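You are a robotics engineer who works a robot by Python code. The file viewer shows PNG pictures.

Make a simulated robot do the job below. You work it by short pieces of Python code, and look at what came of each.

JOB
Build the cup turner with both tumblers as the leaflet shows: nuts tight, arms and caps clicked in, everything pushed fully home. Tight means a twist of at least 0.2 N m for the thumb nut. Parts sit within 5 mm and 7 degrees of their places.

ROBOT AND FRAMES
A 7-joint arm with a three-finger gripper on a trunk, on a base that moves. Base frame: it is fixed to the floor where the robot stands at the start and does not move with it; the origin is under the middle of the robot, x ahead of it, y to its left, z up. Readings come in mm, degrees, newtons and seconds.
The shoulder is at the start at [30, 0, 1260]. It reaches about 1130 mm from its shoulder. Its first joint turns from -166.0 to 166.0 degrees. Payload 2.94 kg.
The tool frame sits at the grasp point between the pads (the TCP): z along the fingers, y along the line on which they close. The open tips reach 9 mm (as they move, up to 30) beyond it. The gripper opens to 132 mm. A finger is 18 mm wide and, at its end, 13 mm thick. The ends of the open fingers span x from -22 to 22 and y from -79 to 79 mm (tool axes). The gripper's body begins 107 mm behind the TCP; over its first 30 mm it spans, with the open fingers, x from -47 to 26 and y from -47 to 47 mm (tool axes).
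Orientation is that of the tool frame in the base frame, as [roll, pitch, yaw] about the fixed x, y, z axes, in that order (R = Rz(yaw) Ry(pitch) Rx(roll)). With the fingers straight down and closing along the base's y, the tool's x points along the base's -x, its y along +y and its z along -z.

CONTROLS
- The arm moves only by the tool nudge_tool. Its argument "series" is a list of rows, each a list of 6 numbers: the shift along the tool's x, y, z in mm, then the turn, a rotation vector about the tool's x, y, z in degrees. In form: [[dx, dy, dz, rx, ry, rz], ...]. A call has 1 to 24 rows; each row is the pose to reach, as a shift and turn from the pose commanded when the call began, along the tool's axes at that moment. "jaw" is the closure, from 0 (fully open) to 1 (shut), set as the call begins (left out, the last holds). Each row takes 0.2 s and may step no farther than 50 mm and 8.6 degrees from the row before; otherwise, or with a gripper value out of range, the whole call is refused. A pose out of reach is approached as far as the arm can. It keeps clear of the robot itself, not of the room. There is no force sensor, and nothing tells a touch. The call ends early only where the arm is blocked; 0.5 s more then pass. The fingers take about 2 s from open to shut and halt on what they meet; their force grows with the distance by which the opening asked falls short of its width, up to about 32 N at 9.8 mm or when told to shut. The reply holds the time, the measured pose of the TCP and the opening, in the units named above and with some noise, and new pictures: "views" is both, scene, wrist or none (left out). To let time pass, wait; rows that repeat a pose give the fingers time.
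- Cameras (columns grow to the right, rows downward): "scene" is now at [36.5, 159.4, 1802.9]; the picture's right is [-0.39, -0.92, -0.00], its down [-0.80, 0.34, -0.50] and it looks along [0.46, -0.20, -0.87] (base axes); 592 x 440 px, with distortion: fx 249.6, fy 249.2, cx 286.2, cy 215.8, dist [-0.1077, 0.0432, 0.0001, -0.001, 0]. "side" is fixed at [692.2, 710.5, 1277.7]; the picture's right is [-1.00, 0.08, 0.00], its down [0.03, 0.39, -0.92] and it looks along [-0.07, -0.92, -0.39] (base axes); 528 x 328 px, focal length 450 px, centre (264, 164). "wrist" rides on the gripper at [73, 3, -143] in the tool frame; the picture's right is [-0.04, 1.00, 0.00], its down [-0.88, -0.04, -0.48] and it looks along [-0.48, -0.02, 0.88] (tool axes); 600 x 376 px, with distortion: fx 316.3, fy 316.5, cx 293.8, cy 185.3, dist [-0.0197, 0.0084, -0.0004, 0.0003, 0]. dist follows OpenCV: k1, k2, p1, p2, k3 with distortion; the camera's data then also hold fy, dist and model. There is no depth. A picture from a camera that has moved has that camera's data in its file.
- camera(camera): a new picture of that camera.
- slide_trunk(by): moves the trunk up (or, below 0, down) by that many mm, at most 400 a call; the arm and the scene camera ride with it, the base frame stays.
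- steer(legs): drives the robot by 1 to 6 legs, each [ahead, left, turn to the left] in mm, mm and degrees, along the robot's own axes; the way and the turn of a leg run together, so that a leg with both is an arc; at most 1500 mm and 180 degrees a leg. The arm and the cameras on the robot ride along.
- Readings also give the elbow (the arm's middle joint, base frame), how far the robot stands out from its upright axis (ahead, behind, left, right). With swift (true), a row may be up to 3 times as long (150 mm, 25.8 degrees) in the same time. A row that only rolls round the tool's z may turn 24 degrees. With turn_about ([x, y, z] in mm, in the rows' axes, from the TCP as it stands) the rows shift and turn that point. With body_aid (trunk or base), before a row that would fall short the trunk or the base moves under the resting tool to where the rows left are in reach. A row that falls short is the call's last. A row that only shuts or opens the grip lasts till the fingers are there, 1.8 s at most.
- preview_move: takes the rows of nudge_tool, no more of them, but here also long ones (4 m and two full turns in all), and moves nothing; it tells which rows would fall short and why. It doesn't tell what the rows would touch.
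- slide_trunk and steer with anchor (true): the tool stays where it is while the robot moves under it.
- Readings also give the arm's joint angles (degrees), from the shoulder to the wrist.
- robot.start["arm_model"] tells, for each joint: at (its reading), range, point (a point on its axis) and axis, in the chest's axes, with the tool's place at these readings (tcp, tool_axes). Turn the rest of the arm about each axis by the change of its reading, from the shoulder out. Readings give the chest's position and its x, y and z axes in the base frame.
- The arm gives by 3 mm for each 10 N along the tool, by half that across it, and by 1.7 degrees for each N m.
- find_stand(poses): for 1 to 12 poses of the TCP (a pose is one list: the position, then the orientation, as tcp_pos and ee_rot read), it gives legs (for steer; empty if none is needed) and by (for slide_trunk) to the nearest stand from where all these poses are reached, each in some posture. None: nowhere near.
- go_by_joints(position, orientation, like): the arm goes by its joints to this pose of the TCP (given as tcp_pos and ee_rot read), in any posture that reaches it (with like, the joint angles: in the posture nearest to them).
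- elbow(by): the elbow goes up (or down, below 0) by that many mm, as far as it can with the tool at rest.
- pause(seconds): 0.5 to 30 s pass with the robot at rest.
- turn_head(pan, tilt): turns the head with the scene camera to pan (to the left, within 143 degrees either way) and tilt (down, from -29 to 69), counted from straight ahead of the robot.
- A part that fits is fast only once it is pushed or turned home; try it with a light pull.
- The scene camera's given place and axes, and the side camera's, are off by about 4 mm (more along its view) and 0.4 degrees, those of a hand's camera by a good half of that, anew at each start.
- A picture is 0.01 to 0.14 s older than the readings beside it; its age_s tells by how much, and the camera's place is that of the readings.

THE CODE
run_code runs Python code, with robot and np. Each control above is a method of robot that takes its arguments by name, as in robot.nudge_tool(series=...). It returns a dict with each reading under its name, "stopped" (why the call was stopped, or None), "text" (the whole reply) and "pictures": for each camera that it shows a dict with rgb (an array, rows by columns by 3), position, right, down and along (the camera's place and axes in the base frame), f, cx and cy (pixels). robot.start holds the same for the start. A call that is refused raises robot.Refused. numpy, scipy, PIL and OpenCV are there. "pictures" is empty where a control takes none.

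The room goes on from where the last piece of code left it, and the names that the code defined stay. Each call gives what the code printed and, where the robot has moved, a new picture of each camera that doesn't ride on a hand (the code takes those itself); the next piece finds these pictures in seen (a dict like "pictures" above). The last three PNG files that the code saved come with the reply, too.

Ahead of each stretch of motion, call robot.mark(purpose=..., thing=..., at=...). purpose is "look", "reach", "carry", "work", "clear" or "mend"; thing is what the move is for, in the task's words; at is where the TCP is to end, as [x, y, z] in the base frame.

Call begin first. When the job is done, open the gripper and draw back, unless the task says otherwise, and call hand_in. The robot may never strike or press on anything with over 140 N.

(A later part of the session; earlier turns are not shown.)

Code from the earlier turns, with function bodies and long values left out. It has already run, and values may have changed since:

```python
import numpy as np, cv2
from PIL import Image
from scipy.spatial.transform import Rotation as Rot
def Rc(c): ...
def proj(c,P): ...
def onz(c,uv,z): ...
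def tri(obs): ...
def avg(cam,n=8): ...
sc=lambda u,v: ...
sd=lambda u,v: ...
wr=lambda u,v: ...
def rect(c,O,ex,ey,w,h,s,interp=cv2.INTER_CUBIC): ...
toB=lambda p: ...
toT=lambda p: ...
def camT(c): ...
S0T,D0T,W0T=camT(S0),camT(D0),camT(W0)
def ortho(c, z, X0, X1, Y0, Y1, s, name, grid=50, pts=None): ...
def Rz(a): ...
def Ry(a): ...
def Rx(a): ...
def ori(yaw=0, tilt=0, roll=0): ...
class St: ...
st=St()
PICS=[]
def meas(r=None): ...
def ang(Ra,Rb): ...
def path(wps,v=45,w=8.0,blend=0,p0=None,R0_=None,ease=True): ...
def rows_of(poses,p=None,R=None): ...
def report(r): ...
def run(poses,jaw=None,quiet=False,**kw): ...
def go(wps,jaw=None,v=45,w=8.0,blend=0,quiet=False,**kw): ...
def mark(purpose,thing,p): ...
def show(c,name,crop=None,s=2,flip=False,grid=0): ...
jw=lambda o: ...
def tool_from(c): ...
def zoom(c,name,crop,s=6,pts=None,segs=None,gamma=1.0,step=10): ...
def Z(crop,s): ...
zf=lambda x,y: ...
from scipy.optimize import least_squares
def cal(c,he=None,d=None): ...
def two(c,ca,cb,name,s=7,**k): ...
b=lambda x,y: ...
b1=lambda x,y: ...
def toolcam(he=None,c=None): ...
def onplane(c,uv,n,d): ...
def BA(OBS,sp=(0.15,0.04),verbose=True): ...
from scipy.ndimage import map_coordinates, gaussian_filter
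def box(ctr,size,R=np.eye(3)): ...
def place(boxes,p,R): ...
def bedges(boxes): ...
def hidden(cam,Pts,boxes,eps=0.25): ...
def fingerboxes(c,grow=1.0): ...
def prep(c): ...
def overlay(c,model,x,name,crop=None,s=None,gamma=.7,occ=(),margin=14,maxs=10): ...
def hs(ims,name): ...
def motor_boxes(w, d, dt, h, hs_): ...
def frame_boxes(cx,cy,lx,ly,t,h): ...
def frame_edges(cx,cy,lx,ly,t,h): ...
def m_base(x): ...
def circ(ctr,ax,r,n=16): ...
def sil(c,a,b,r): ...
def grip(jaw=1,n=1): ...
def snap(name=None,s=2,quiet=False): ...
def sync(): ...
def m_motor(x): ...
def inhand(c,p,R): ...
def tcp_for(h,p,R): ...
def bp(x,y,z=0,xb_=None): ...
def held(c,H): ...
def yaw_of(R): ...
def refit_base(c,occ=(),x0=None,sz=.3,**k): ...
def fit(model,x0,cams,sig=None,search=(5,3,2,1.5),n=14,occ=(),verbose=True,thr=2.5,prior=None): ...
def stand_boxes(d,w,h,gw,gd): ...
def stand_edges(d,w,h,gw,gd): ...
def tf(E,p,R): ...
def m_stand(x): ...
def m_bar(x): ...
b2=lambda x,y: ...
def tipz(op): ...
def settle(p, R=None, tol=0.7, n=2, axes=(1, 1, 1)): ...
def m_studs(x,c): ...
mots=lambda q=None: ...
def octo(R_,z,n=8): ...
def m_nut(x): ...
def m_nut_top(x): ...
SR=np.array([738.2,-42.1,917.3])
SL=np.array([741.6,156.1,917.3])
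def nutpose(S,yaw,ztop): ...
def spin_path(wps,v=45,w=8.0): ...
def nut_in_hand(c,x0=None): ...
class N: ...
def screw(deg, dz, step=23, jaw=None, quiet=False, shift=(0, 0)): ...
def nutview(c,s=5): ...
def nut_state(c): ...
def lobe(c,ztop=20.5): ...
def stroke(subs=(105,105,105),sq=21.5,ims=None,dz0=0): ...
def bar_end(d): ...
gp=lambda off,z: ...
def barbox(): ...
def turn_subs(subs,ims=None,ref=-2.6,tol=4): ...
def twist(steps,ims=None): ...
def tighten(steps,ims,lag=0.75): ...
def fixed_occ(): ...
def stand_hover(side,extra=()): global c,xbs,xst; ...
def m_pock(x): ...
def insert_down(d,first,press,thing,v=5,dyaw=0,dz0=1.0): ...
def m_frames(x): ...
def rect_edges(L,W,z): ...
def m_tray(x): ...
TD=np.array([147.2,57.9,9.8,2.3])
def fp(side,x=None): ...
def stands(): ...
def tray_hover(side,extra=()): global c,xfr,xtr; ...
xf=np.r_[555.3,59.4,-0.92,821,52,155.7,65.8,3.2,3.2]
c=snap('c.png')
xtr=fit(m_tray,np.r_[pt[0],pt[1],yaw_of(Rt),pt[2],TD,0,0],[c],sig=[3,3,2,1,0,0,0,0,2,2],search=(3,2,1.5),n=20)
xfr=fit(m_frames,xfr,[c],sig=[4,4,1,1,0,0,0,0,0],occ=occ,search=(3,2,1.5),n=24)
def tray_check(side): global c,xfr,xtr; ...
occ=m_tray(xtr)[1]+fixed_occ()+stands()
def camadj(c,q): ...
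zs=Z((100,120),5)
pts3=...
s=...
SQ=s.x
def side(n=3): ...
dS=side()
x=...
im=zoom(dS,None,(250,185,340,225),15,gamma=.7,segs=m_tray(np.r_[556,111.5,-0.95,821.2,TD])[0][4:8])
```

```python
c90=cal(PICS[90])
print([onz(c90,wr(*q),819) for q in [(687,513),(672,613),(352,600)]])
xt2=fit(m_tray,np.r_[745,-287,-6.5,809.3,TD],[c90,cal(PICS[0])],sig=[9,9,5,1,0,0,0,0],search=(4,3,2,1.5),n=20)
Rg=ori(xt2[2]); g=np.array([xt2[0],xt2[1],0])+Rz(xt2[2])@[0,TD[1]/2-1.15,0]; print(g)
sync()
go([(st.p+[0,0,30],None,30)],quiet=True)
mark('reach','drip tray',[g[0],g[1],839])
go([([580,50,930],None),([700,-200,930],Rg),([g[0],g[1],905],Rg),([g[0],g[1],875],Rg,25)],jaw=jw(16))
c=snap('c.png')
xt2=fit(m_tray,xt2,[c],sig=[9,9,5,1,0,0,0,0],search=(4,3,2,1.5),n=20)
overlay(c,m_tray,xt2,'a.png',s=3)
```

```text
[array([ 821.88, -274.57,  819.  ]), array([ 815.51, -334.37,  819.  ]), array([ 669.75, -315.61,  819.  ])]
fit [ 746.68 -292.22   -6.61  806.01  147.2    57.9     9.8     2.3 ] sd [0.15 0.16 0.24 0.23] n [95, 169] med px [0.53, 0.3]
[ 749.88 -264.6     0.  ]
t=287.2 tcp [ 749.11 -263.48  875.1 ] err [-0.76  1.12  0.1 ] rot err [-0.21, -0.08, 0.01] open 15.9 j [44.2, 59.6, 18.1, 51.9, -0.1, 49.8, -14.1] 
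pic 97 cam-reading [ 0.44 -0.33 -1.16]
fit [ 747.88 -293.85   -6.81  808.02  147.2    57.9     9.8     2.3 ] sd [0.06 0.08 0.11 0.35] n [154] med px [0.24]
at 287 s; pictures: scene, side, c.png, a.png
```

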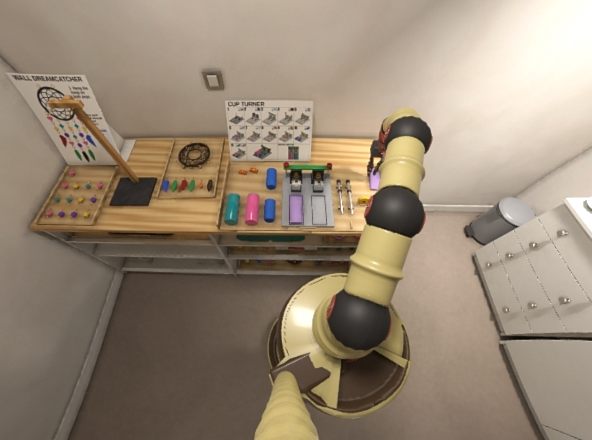

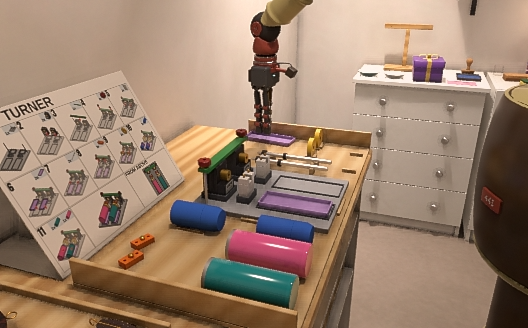

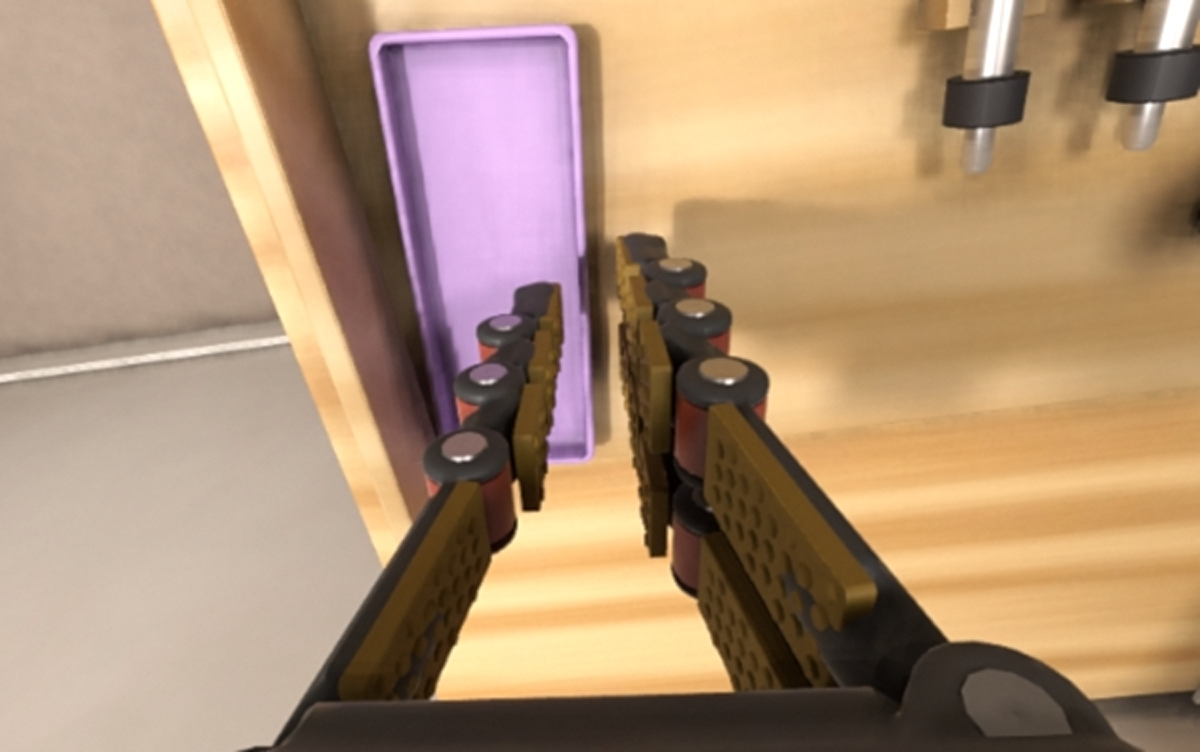

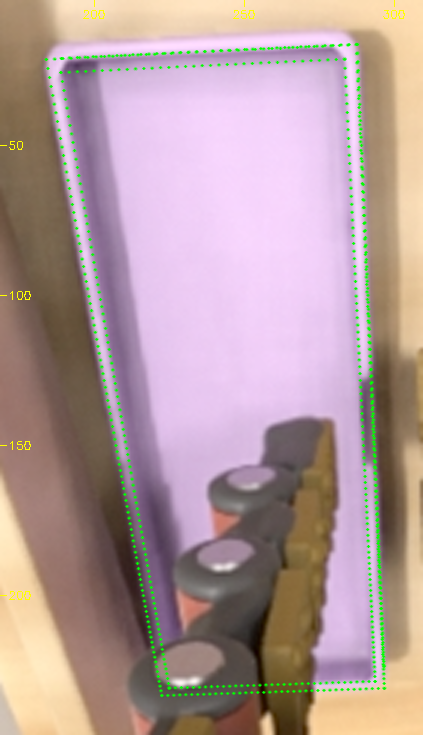

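```python
xt2=fit(m_tray,np.r_[745.4,-293.5,xt2[2],809,TD],[c],sig=[9,9,5,1,0,0,0,0],search=(2,1.5),n=20)
Rg=ori(xt2[2]); g=np.array([xt2[0],xt2[1],839.6])+Rz(xt2[2])@[0,TD[1]/2-1.15,0]; print(g)
sync()
go([(g+[0,0,16],Rg,19),(g,Rg,8)])
settle(g,tol=1.3,n=1)
grip(1.0)
c=snap()
x=fit(m_tray,np.r_[xt2,0,0],[c],sig=[5,5,3,1,0,0,0,0,3,1],search=(3,2,1.5),n=20)
overlay(c,m_tray,x,'a.png',s=3,margin=30)
H=inhand(c,[x[0],x[1],x[3]],Rz(x[2])); print(H[0],yaw_of(H[1]))
```

```text
fit [ 745.71 -293.47   -6.68  808.66  147.2    57.9     9.8     2.3 ] sd [0.06 0.09 0.11 0.41] n [150] med px [0.22]
[ 748.94 -265.86  839.6 ]
t=288.4 tcp [ 747.87 -265.65  841.5 ] err [-1.08  0.21  1.9 ] rot err [-0.2, 0.02, 0.08] open 15.4 j [44.4, 63.1, 18.1, 49.8, -0.1, 48.7, -14.3] 
t=288.9 tcp [ 748.97 -266.7   841.7 ] err [-1.05 -0.62  4.  ] rot err [-0.2, 0.02, -0.12] open 15.4 j [44.4, 63.7, 17.8, 49.2, -0.2, 49.1, -14.2] 
t=290.1 tcp [ 749.48 -265.61  840.7 ] err [-0.54  0.47  3.  ] rot err [0.21, 0.08, -0.12] open 2.7 j [44.5, 63.9, 17.7, 49.0, 0.3, 49.3, -14.7] 
pic 98 cam-reading [ 1.03 -2.17 -1.78]
fit [ 745.47 -293.09   -6.84  809.62  147.2    57.9     9.8     2.3    -0.18    0.62] sd [0.13 0.17 0.14 0.52 0.98 0.55] n [104] med px [0.17]
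[  0.67 -27.87  30.98] -179.95794256042856
at 290 s; pictures: scene, side, a.png
```

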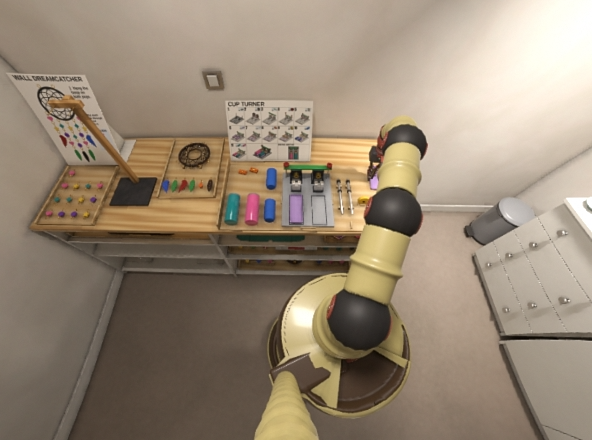

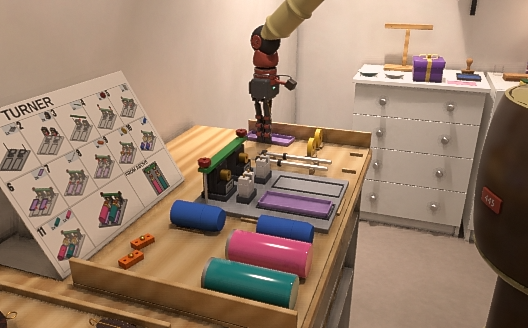

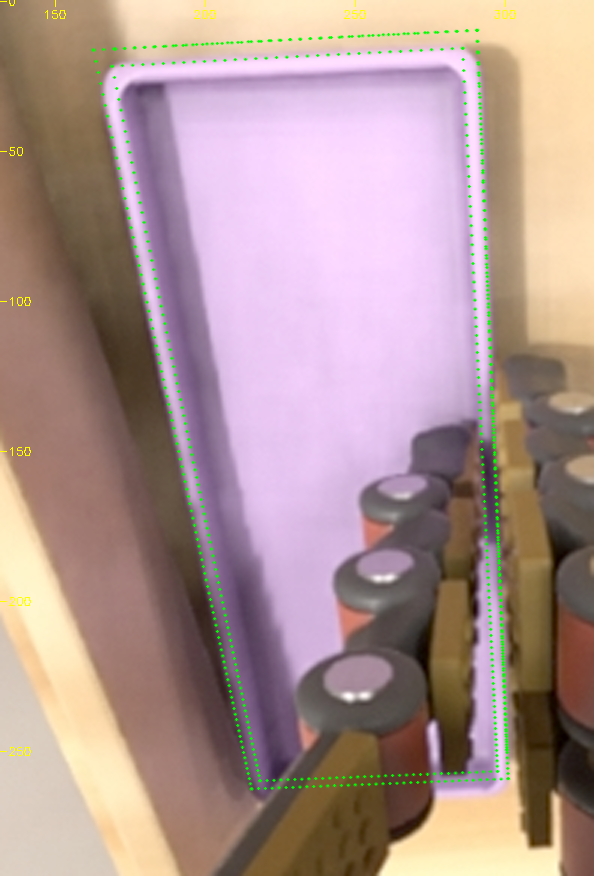

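```python
def score(model,x,c,occ=(),n=20):
    E,B=model(x,c) if model.__code__.co_argcount>1 else model(x)
    ts=(np.arange(n)+.5)/n*0.84+0.08; A=np.array([e[0] for e in E]);Bb=np.array([e[1] for e in E])
    Pp=(A[:,None]+ts[None,:,None]*(Bb-A)[:,None]).reshape(-1,3);Dd=np.repeat(Bb-A,n,0)
    G=prep(c);Hh,W=G[0].shape;uv=proj(c,Pp);t=proj(c,Pp+Dd*1e-3)-uv;t/=np.linalg.norm(t,axis=1)[:,None]+1e-12;nn=np.stack([-t[:,1],t[:,0]],1)
    ok=~hidden(c,Pp,list(B)+list(occ)+fingerboxes(c))&(uv[:,0]>3)&(uv[:,0]<W-4)&(uv[:,1]>3)&(uv[:,1]<340)
    sm=lambda k:np.stack([map_coordinates(g_,(uv+k*nn).T[::-1],order=1,mode='nearest') for g_ in G],-1)
    return np.sqrt(np.minimum(np.linalg.norm(sm(.7)-sm(-.7),axis=1),40))[ok].mean()
def fitm(model,x0,c,sig,offs,occ=(),n=20,search=(2,1.5)):
    res=[]
    for o in offs:
        xx=np.array(x0,float); xx[:len(o)]+=o
        x=fit(model,xx,[c],sig=sig,occ=occ,n=n,search=search,verbose=False); res.append((score(model,x,c,occ,n),x))
    res.sort(key=lambda r:-r[0]); print('best',res[0][1],[round(r[0],2) for r in res]); return res[0][1]
OFF=[(a,b) for a in(-3,-1.5,0,1.5,3) for b in (-1.2,1.2)]
x=fitm(m_tray,np.r_[747,-293.1,-6.8,810.5,TD,0,0],c,[5,5,3,1.5,0,0,0,0,3,1],OFF)
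H=inhand(c,[x[0],x[1],x[3]],Rz(x[2])); print(H[0],yaw_of(H[1]))
overlay(c,m_tray,x,'b.png',s=3,margin=30)
def tray_hover(side,extra=()):
    global c,xtr,xfr
    c=snap('c.png'); pt,Rt=held(c,H)
    xtr=fitm(m_tray,np.r_[pt[0],pt[1],yaw_of(Rt),pt[2],TD,0,0],c,[3,3,2,1,0,0,0,0,3,2],[(-1,0),(0,0),(1,0)])
    occ=m_tray(xtr)[1]+fixed_occ()+stands()+list(extra)
    xfr=fitm(m_frames,xf,c,[4,4,1,1,0,0,0,0,0],OFF,occ=occ)
    tg=fp(side,xfr); tg[2]=xfr[3]; print('frame',tg,'tray',xtr[:4],pt)
    hs([overlay(c,m_frames,xfr,None,s=3,occ=occ),overlay(c,m_tray,xtr,None,s=3)],'a.png')
    return tg-np.array([xtr[0],xtr[1],xtr[3]])
sync()
p,R=tcp_for(H,fp(-1)+[0,0,8],Rz(-0.95)); print(p)
mark('carry','drip tray',p-[0,0,8])
go([(st.p+[0,2,15],None,12),([742,-245,925],None),([600,-90,930],R),([560,20,905],R),(p+[0,0,20],R),(p,R,12)])
T1=[box(fp(1)+[0,0,6],[147,58,12],Rz(-0.95))]
d=tray_hover(-1,T1); print(d)
```

```text
best [ 747.82 -293.29   -6.8   810.18  147.2    57.9     9.8     2.3     0.18    0.01] [np.float64(5.97), np.float64(5.79), np.float64(5.77), np.float64(5.74), np.float64(5.55), np.float64(4.91), np.float64(4.7), np.float64(3.97), np.float64(3.8), np.float64(3.77)]
[ -1.68 -27.79  30.42] 179.99581532907476
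[553.3   35.12 859.82]
t=294.1 tcp [554.01  33.79 855.4 ] err [ 0.72 -1.32 -4.42] rot err [-0.3, 0.21, -0.05] open 0.0 j [21.1, 29.5, 39.2, 90.0, 0.3, 21.2, 2.9] 
pic 99 cam-reading [-0.31  0.01 -0.51]
best [553.8    5.54  -1.01 825.58 147.2   57.9    9.8    2.3   -2.07   0.52] [np.float64(4.3), np.float64(2.88), np.float64(2.45)]
best [555.7   60.41  -0.98 819.47  52.   155.7   65.8    3.2    3.2 ] [np.float64(5.44), np.float64(4.86), np.float64(4.82), np.float64(4.74), np.float64(4.7), np.float64(4.23), np.float64(4.22), np.float64(4.14), np.float64(3.44), np.float64(3.25)]
frame [554.81   8.41 819.47] tray [553.8    5.54  -1.01 825.58] [555.05   5.93 825.02]
[ 1.02  2.88 -6.11]
at 294 s; pictures: scene, side, b.png, c.png, a.png
```

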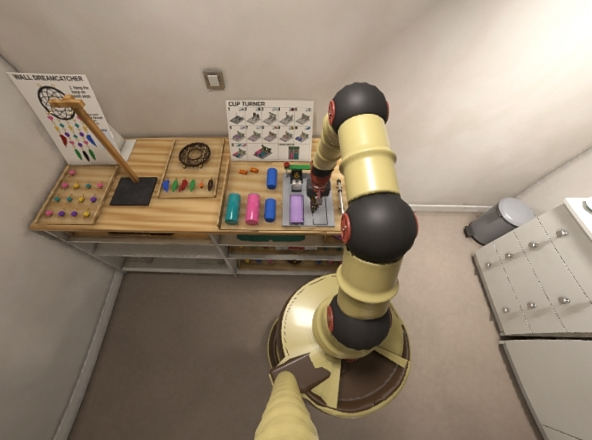

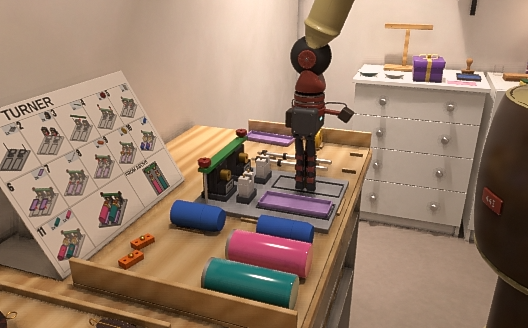

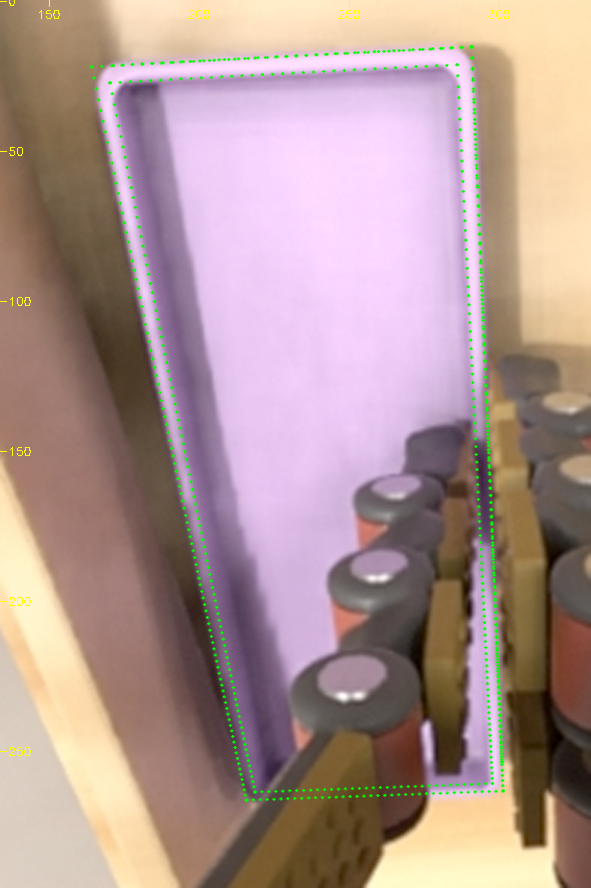

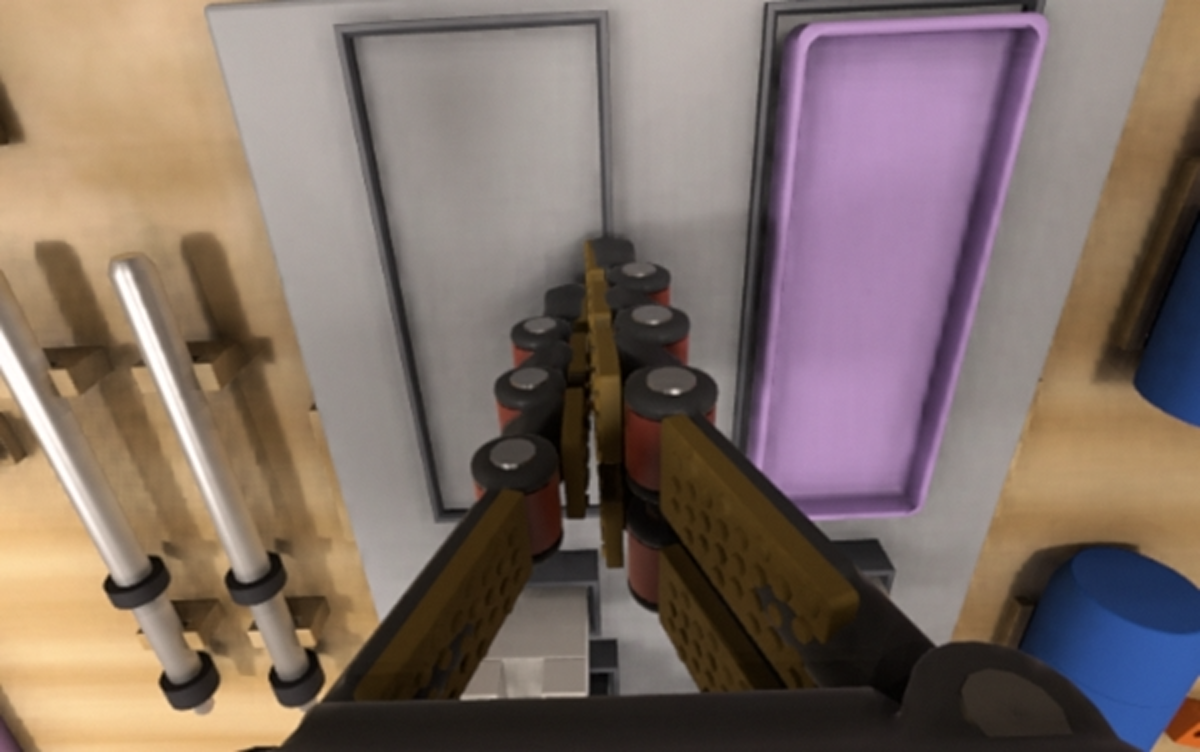

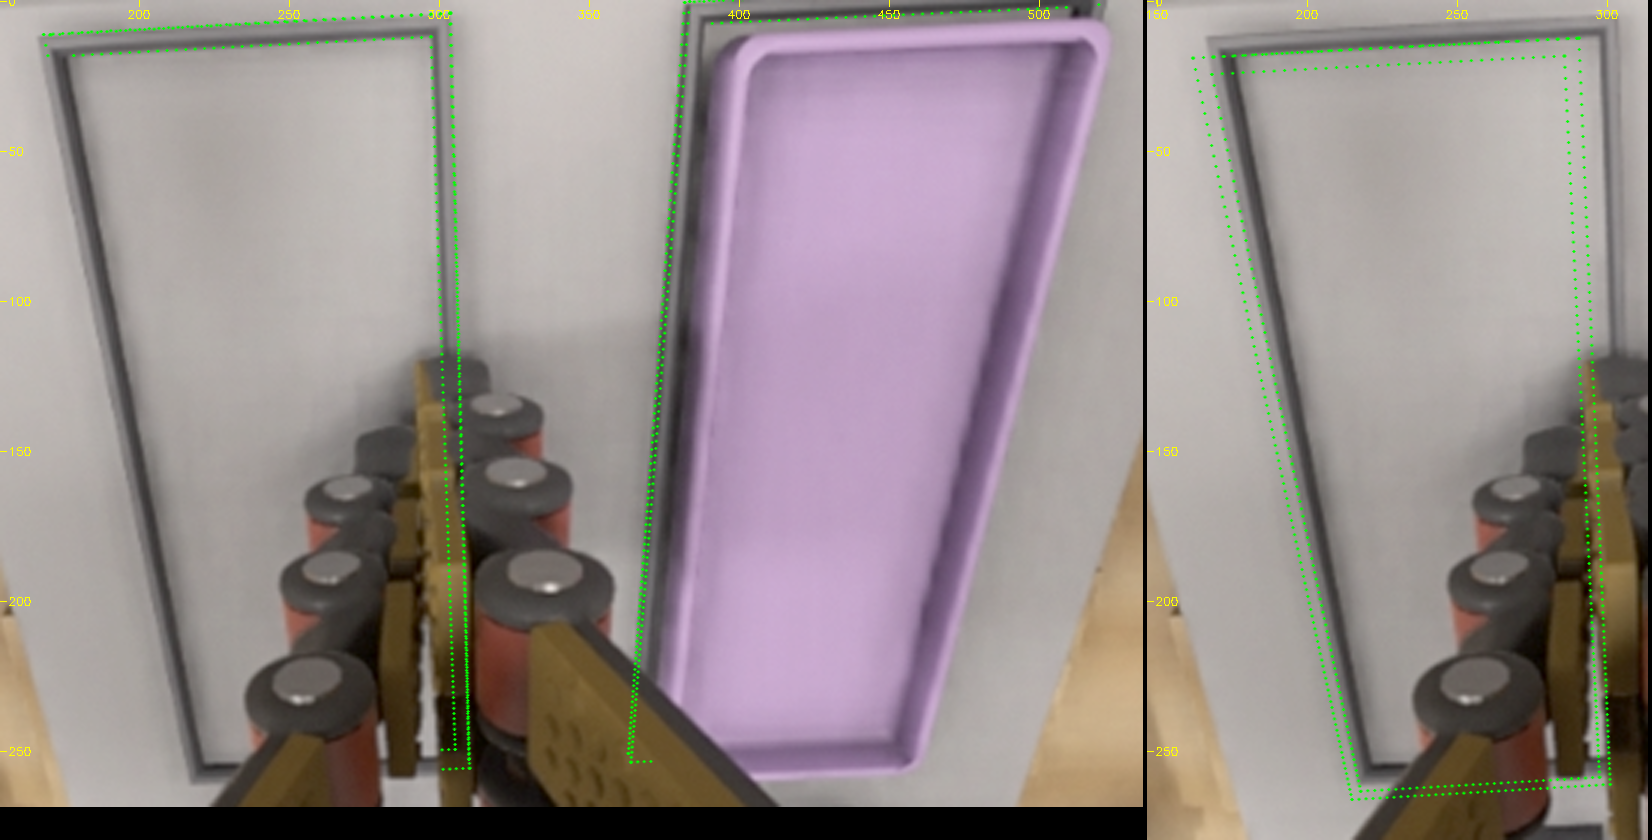

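```python
dS=side()
D0c=camadj(D0T,SQ)
a_=zoom(D0c,None,(210,115,330,175),11,gamma=.8); b_=zoom(dS,None,(210,115,330,175),11,gamma=.8)
Image.fromarray(np.vstack([a_,b_])).save('a.png')
x0=fit(m_tray,np.r_[747.5,-293.3,-6.8,809.3,TD],[D0c],sig=[3,1,1,3,0,0,3,0],search=(2,1.5),n=20)
x1=fit(m_tray,np.r_[747.5,-285,-6.8,x0[3],x0[4:]],[dS],sig=[9,15,5,0,0,0,0,0],search=(3,2,1.5),n=20)
Sn=camT(avg('scene',3))
hs([zoom(S0T,None,(355,150,400,200),14,gamma=.9),zoom(Sn,None,(355,150,400,200),14,gamma=.9)],'b.png')
zoom(PICS[98],'c.png',(255,105,335,200),11,gamma=.8)
```

```text
fit [ 745.12 -293.17   -6.82  807.06  147.2    57.9    12.25    2.3 ] sd [0.97 0.99 0.78 0.68 0.65] n [200] med px [0.37]
fit [ 747.01 -292.59   -6.1   807.06  147.2    57.9    12.25    2.3 ] sd [1.08 0.81 1.23] n [192] med px [0.43]
at 294 s; pictures: a.png, b.png, c.png
```

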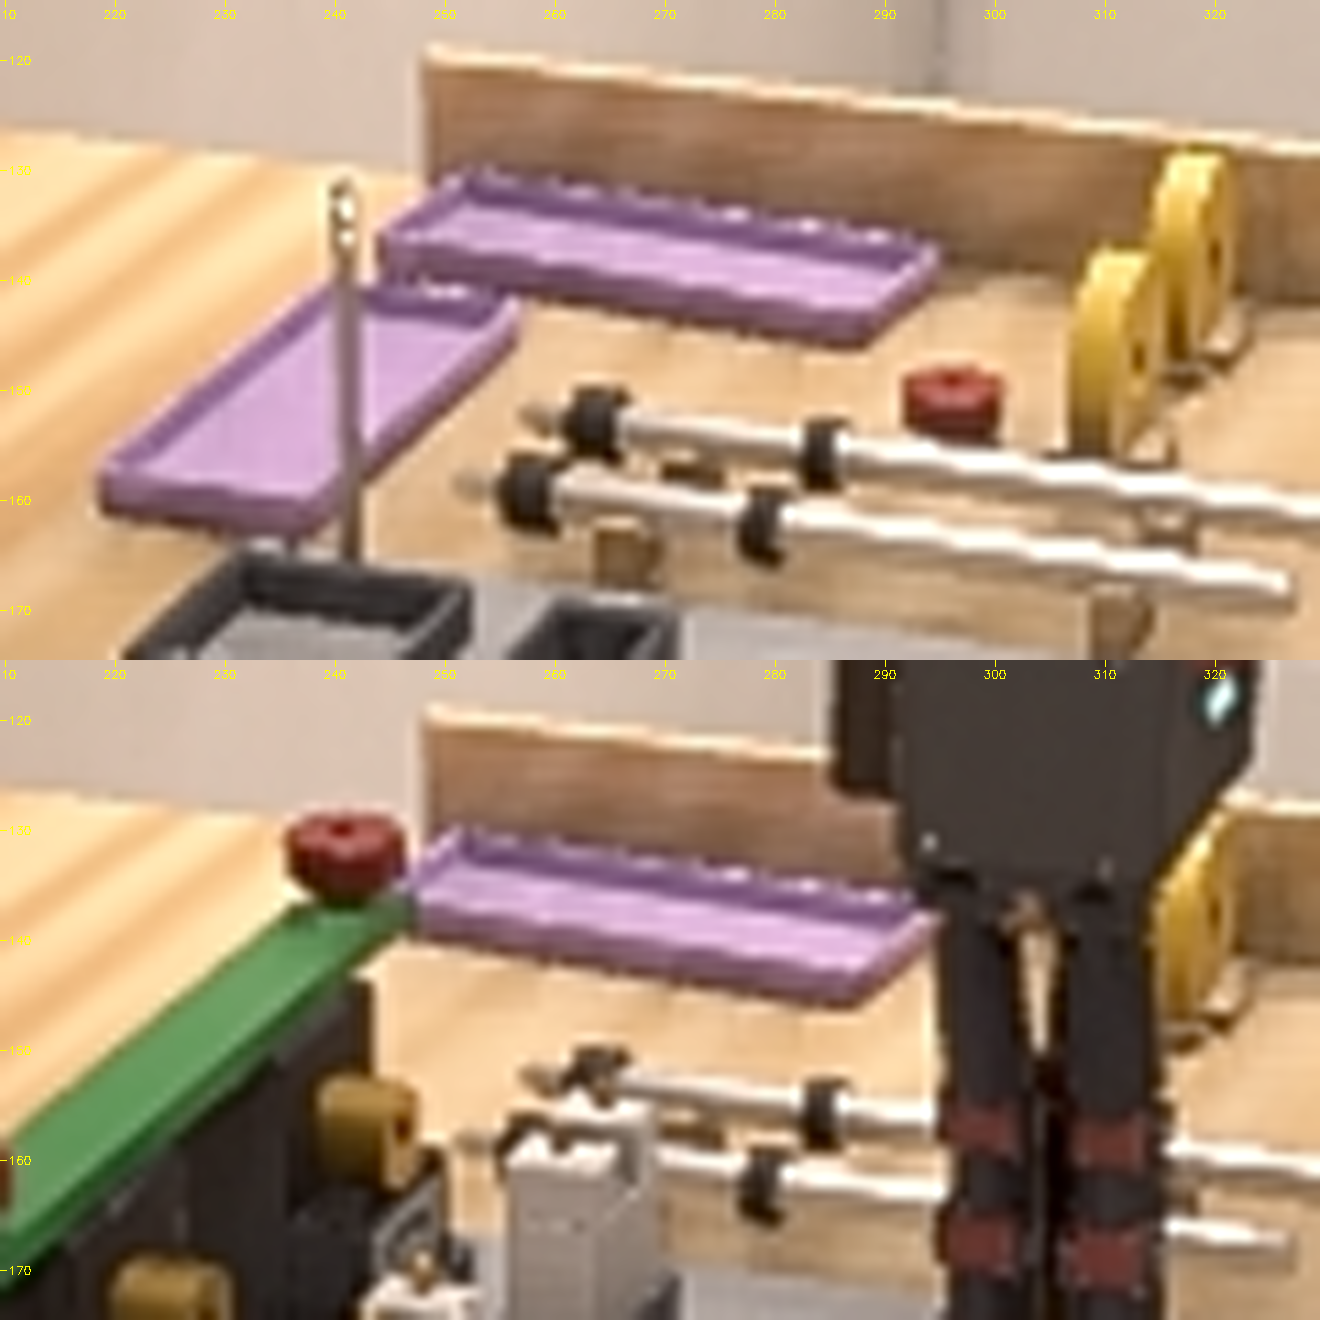

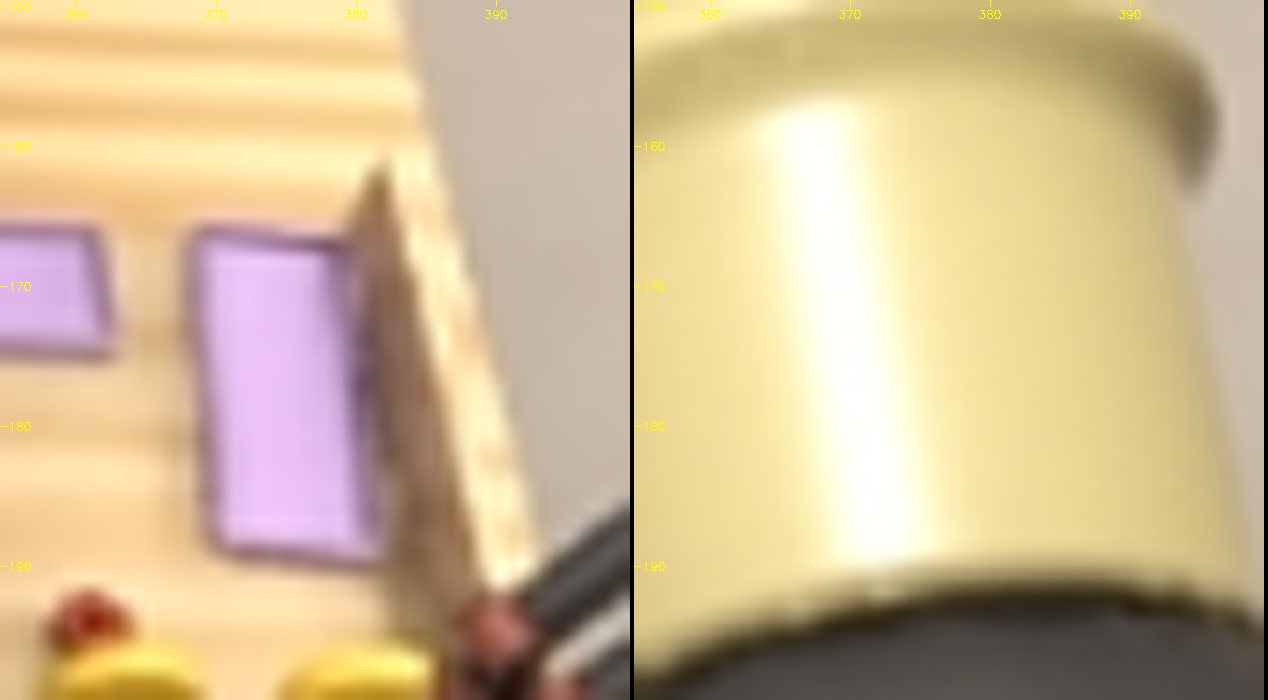

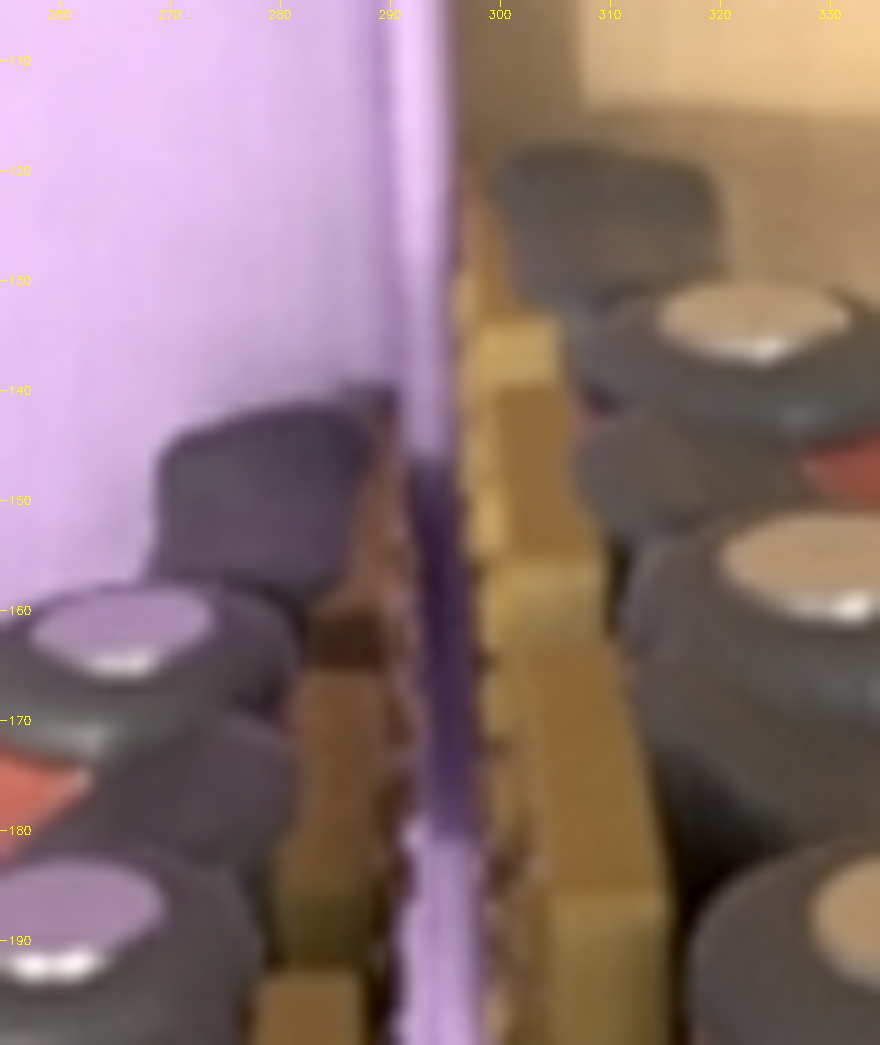

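```python
TD=np.array([146.6,57.7,11.5,2.3])
sync()
Rg=ori(-6.4); g=np.array([747.3,-292.8,0])+Rz(-6.4)@[0,TD[1]/2-1.15,0]
mark('mend','drip tray',[g[0],g[1],841])
go([(st.p+[0,0,35],None,30),([580,-10,930],None),([700,-200,930],Rg),([g[0],g[1],905],Rg),([g[0],g[1],868],Rg,25)],jaw=jw(16))
c=snap()
xt2=fitm(m_tray,np.r_[747,-292.8,-6.4,808,TD],c,[5,5,3,1.5,0,0,0,0],OFF)
overlay(c,m_tray,xt2,'a.png',s=3)
Rg=ori(xt2[2]); g=np.array([xt2[0],xt2[1],841])+Rz(xt2[2])@[0,TD[1]/2-1.15,0]; print(g)
```

```text
t=297.7 tcp [ 750.22 -265.29  869.1 ] err [-0.17 -0.02  1.1 ] rot err [0.36, -0.34, 0.0] open 16.0 j [44.5, 60.1, 18.8, 50.5, 0.7, 50.1, -15.2] 
pic 100 cam-reading [2.12 0.26 0.7 ]
best [ 746.68 -292.75   -6.57  807.36  146.6    57.7    11.5     2.3 ] [np.float64(5.95), np.float64(5.89), np.float64(5.83), np.float64(5.83), np.float64(5.78), np.float64(5.54), np.float64(5.19), np.float64(5.02), np.float64(4.6), np.float64(4.27)]
[ 749.85 -265.23  841.  ]
at 298 s; pictures: scene, side, a.png
```

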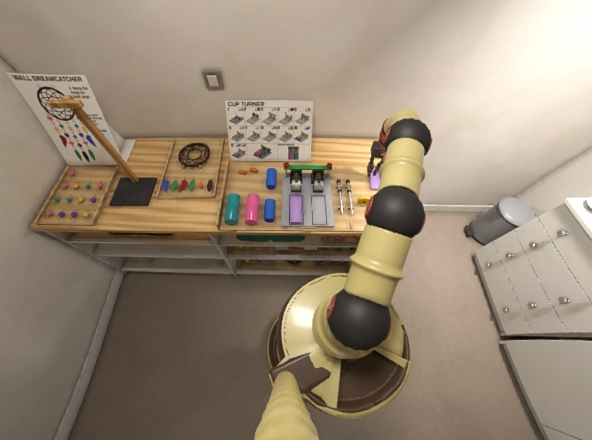

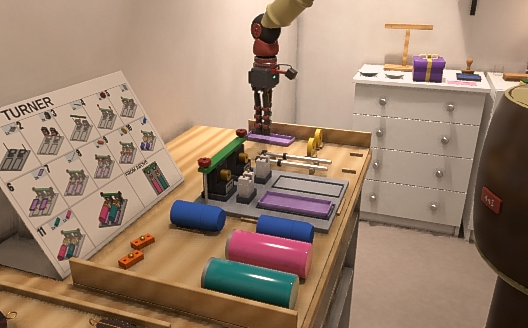

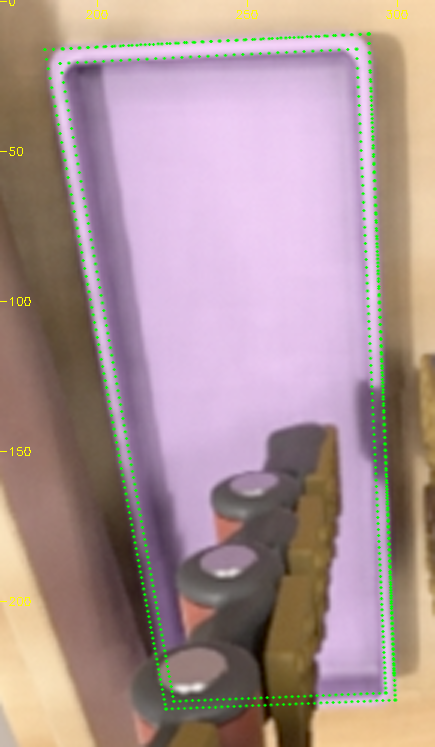

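```python
sync()
go([(g+[0,0,0.7],Rg)],v=9)
grip(jw(5.5))
go([(st.p+[-3,32,0],ori(-2))],v=7)
go([(st.p+[0,-3,0],None),(st.p+[0,-3,14],None)],jaw=jw(16),v=5)
Rg=ori(-2); cen=st.p+[0,3,0]-Rz(-2)@[0,TD[1]/2+0.5,0]
go([([cen[0],cen[1],866],Rg)],jaw=jw(72),v=5)
c=snap('c.png')
xt2=fitm(m_tray,np.r_[cen[0]-1,cen[1],-2,808,TD],c,[5,5,3,1.5,0,0,0,0],[(a,b) for a in(-4,-2,0,2,4) for b in (-3,0,3)],search=(3,2,1.5))
overlay(c,m_tray,xt2,'a.png',s=3)
```

```text
t=298.9 tcp [ 750.31 -263.73  843.6 ] err [0.46 1.51 1.9 ] rot err [-0.01, -0.1, 0.17] open 16.0 j [44.3, 62.7, 19.0, 49.1, 0.0, 48.9, -14.6] 
t=299.6 tcp [ 749.79 -264.06  841.6 ] err [-0.05  1.18 -0.1 ] rot err [-0.0, 0.0, 0.17] open 5.8 j [44.3, 62.8, 18.9, 49.0, 0.0, 49.0, -14.6] 
t=301.1 tcp [ 746.13 -233.3   840.1 ] err [-0.72 -0.06 -1.6 ] rot err [0.01, 0.3, -0.1] open 5.8 j [42.1, 60.6, 20.4, 51.6, -0.1, 47.4, -16.8] 
t=302.3 tcp [ 746.52 -235.96  855.  ] err [-0.33  0.27 -0.7 ] rot err [-0.0, 0.0, -0.0] open 16.3 j [42.5, 59.1, 20.5, 52.5, 0.1, 47.5, -17.2] 
t=303.8 tcp [ 746.78 -264.38  866.9 ] err [ 0.95 -1.81  0.9 ] rot err [-0.2, 0.11, 0.0] open 71.6 j [44.2, 59.8, 19.3, 51.0, -0.2, 49.7, -18.8] 
pic 101 cam-reading [ 0.42  1.17 -1.36]
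best [ 748.01 -263.68   -2.06  807.31  146.6    57.7    11.5     2.3 ] [np.float64(5.86), np.float64(5.86), np.float64(5.86), np.float64(5.86), np.float64(5.23), np.float64(5.19), np.float64(5.15), np.float64(4.78), np.float64(4.46), np.float64(4.4), np.float64(4.27), np.float64(4.25), np.float64(4.2), np.float64(4.04), np.float64(4.02)]
at 304 s; pictures: scene, side, c.png, a.png
```

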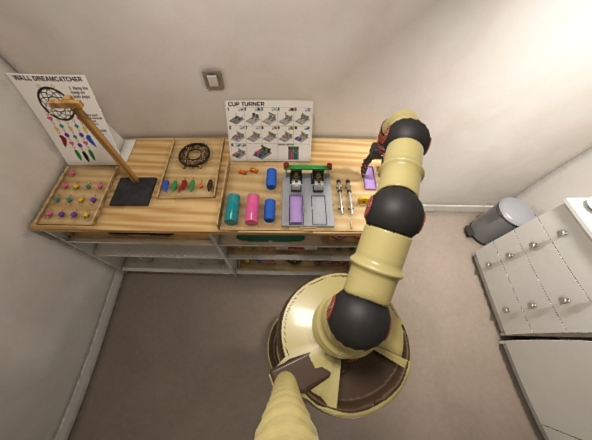

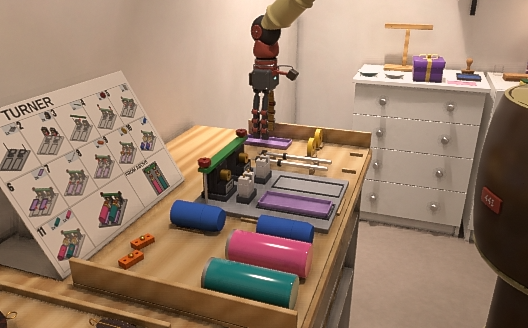

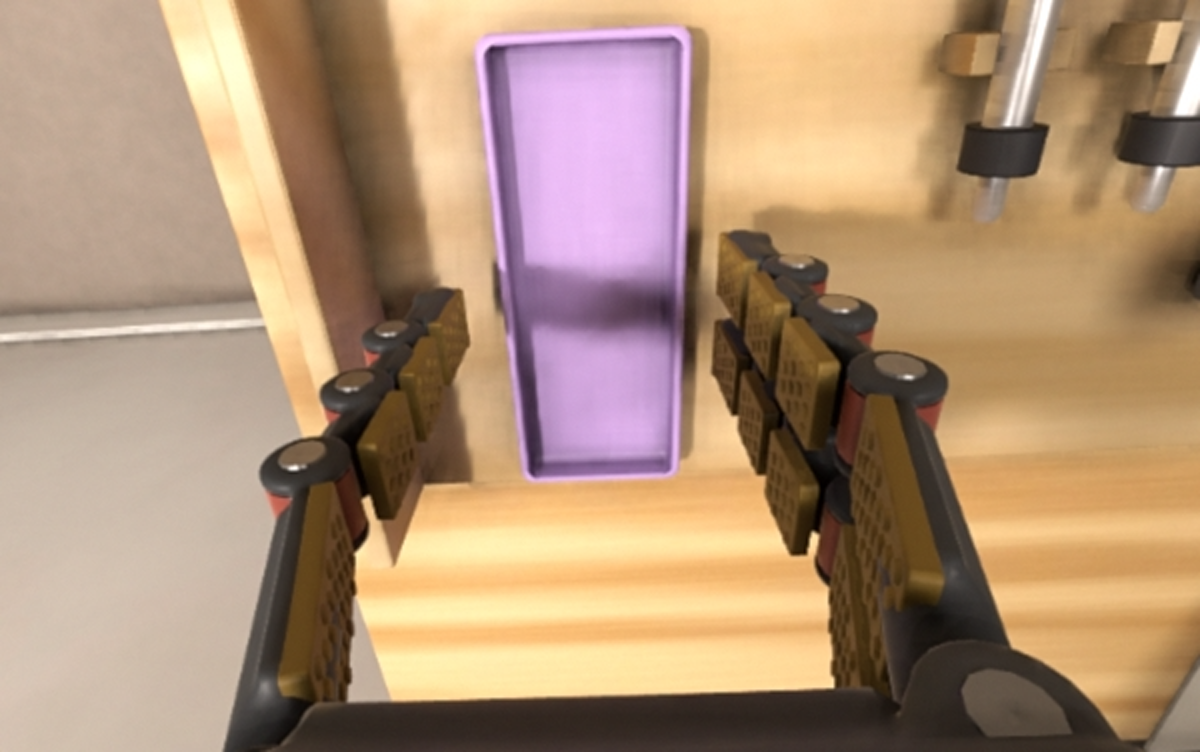

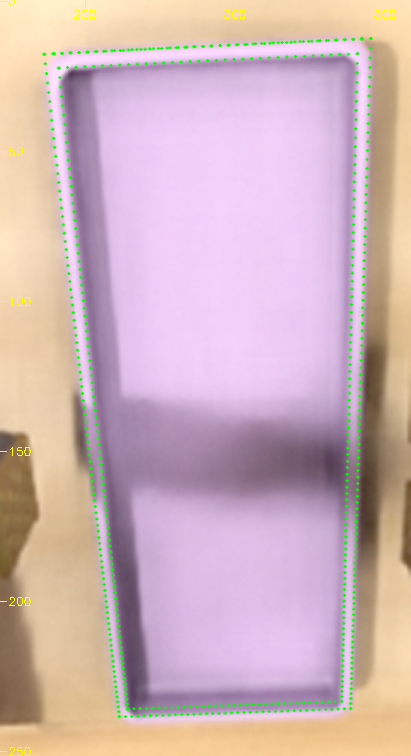

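```python
sync()
g=np.array([xt2[0]-0.5,xt2[1],841.2]);Rg=ori(xt2[2])
go([(g,Rg)],v=10)
settle(g,tol=1.6,n=1)
grip(jw(51))
mark('carry','drip tray',fp(-1)+[0,0,34])
go([(st.p+[0,0,14],None,10),(st.p+[-5,10,60],None,25)])
c=snap()
x=fitm(m_tray,np.r_[c['tp'][0],c['tp'][1],xt2[2],c['tp'][2]-34,TD,0,0],c,[5,5,3,2,0,0,0,0,1,1],OFF)
overlay(c,m_tray,x,'a.png',s=3,margin=30)
H=inhand(c,[x[0],x[1],x[3]],Rz(x[2])); print(H[0],yaw_of(H[1]))
```

```text
t=304.9 tcp [ 746.68 -262.89  838.9 ] err [-0.83  0.79 -2.3 ] rot err [-0.2, 0.11, 0.06] open 71.6 j [44.2, 62.5, 19.3, 49.5, -0.2, 48.5, -18.7] 
t=305.5 tcp [ 747.88 -263.14  841.6 ] err [-0.47  1.33 -1.9 ] rot err [-0.2, 0.11, 0.06] open 71.6 j [44.2, 62.4, 19.2, 49.4, -0.2, 48.7, -18.7] 
t=306.4 tcp [ 748.11 -262.93  841.2 ] err [-0.24  1.54 -2.3 ] rot err [-0.09, 0.2, 0.06] open 57.6 j [44.2, 62.4, 19.2, 49.4, -0.2, 48.8, -18.7] 
t=307.8 tcp [ 745.12 -254.2   901.2 ] err [ 1.77  0.27 -2.3 ] rot err [-0.09, 0.4, 0.06] open 57.6 j [43.6, 55.5, 19.7, 53.9, -0.2, 50.9, -18.1] 
pic 102 cam-reading [ 1.35  1.59 -0.07]
best [ 748.45 -254.63   -2.15  866.99  146.6    57.7    11.5     2.3    -0.     -0.01] [np.float64(5.7), np.float64(5.44), np.float64(5.4), np.float64(5.37), np.float64(5.04), np.float64(5.04), np.float64(4.46), np.float64(4.1), np.float64(3.73), np.float64(3.39)]
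[-3.58 -0.25 34.18] -179.85196541570355
at 308 s; pictures: scene, side, a.png
```

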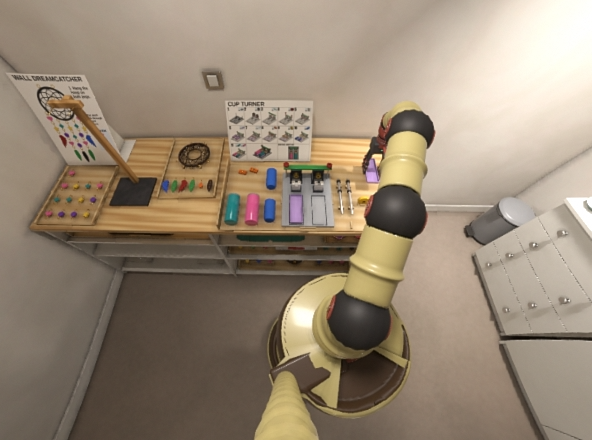

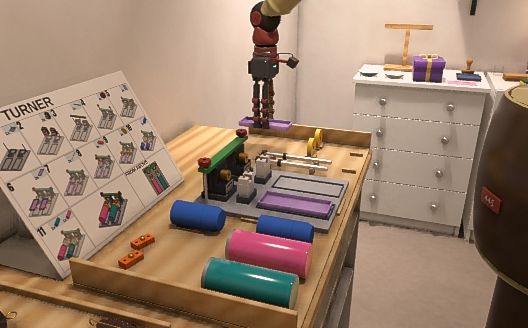

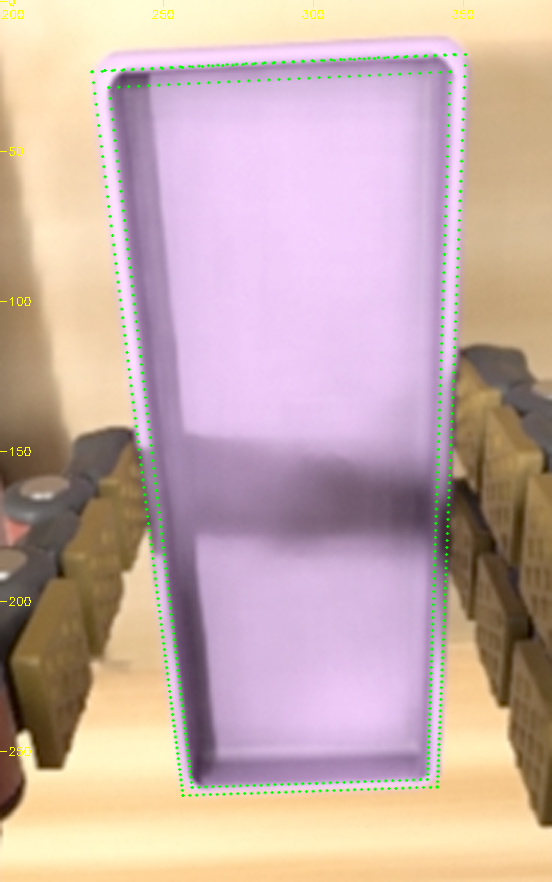

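```python
m_tray_full=m_tray
def m_tray(x):
    E,B=m_tray_full(x); return E[4:],B
x=fitm(m_tray,np.r_[x[0]-2.6,x[1:]],c,[5,5,3,2,0,0,0,0,1,1],[(-1,0),(0,0),(1,0)])
H=inhand(c,[x[0],x[1],x[3]],Rz(x[2])); print(H[0],yaw_of(H[1]))
p,R=tcp_for(H,fp(-1)+[0,0,10],Rz(-0.95)); print(p)
sync()
go([([720,-225,930],None),([600,-90,932],R),([560,-5,905],R),(p+[0,0,20],R),(p,R,12)])
d=tray_hover(-1,T1); print(d)
```

```text
best [ 745.73 -254.49   -2.18  867.46  146.6    57.7    11.5     2.3    -0.21    0.2 ] [np.float64(5.49), np.float64(5.45), np.float64(5.44)]
[-0.86 -0.21 33.74] -179.82130031480526
[553.84   7.68 865.04]
t=311.2 tcp [551.05  10.09 864.  ] err [-2.79  2.41 -1.04] rot err [-0.11, -0.4, -0.13] open 57.6 j [23.7, 28.8, 38.0, 91.9, -0.3, 21.0, 0.7] 
pic 103 cam-reading [ 1.33 -1.89 -0.12]
best [552.06   9.7   -1.04 830.48 146.6   57.7   11.5    2.3   -0.34   0.21] [np.float64(5.62), np.float64(5.62), np.float64(4.66)]
best [555.17  60.68  -1.   821.24  52.   155.7   65.8    3.2    3.2 ] [np.float64(5.89), np.float64(4.63), np.float64(4.6), np.float64(4.47), np.float64(4.28), np.float64(4.25), np.float64(4.01), np.float64(3.84), np.float64(3.56), np.float64(3.44)]
frame [554.26   8.69 821.24] tray [552.06   9.7   -1.04 830.48] [551.91   9.75 830.26]
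[ 2.21 -1.01 -9.25]
at 311 s; pictures: scene, side, c.png, a.png
```

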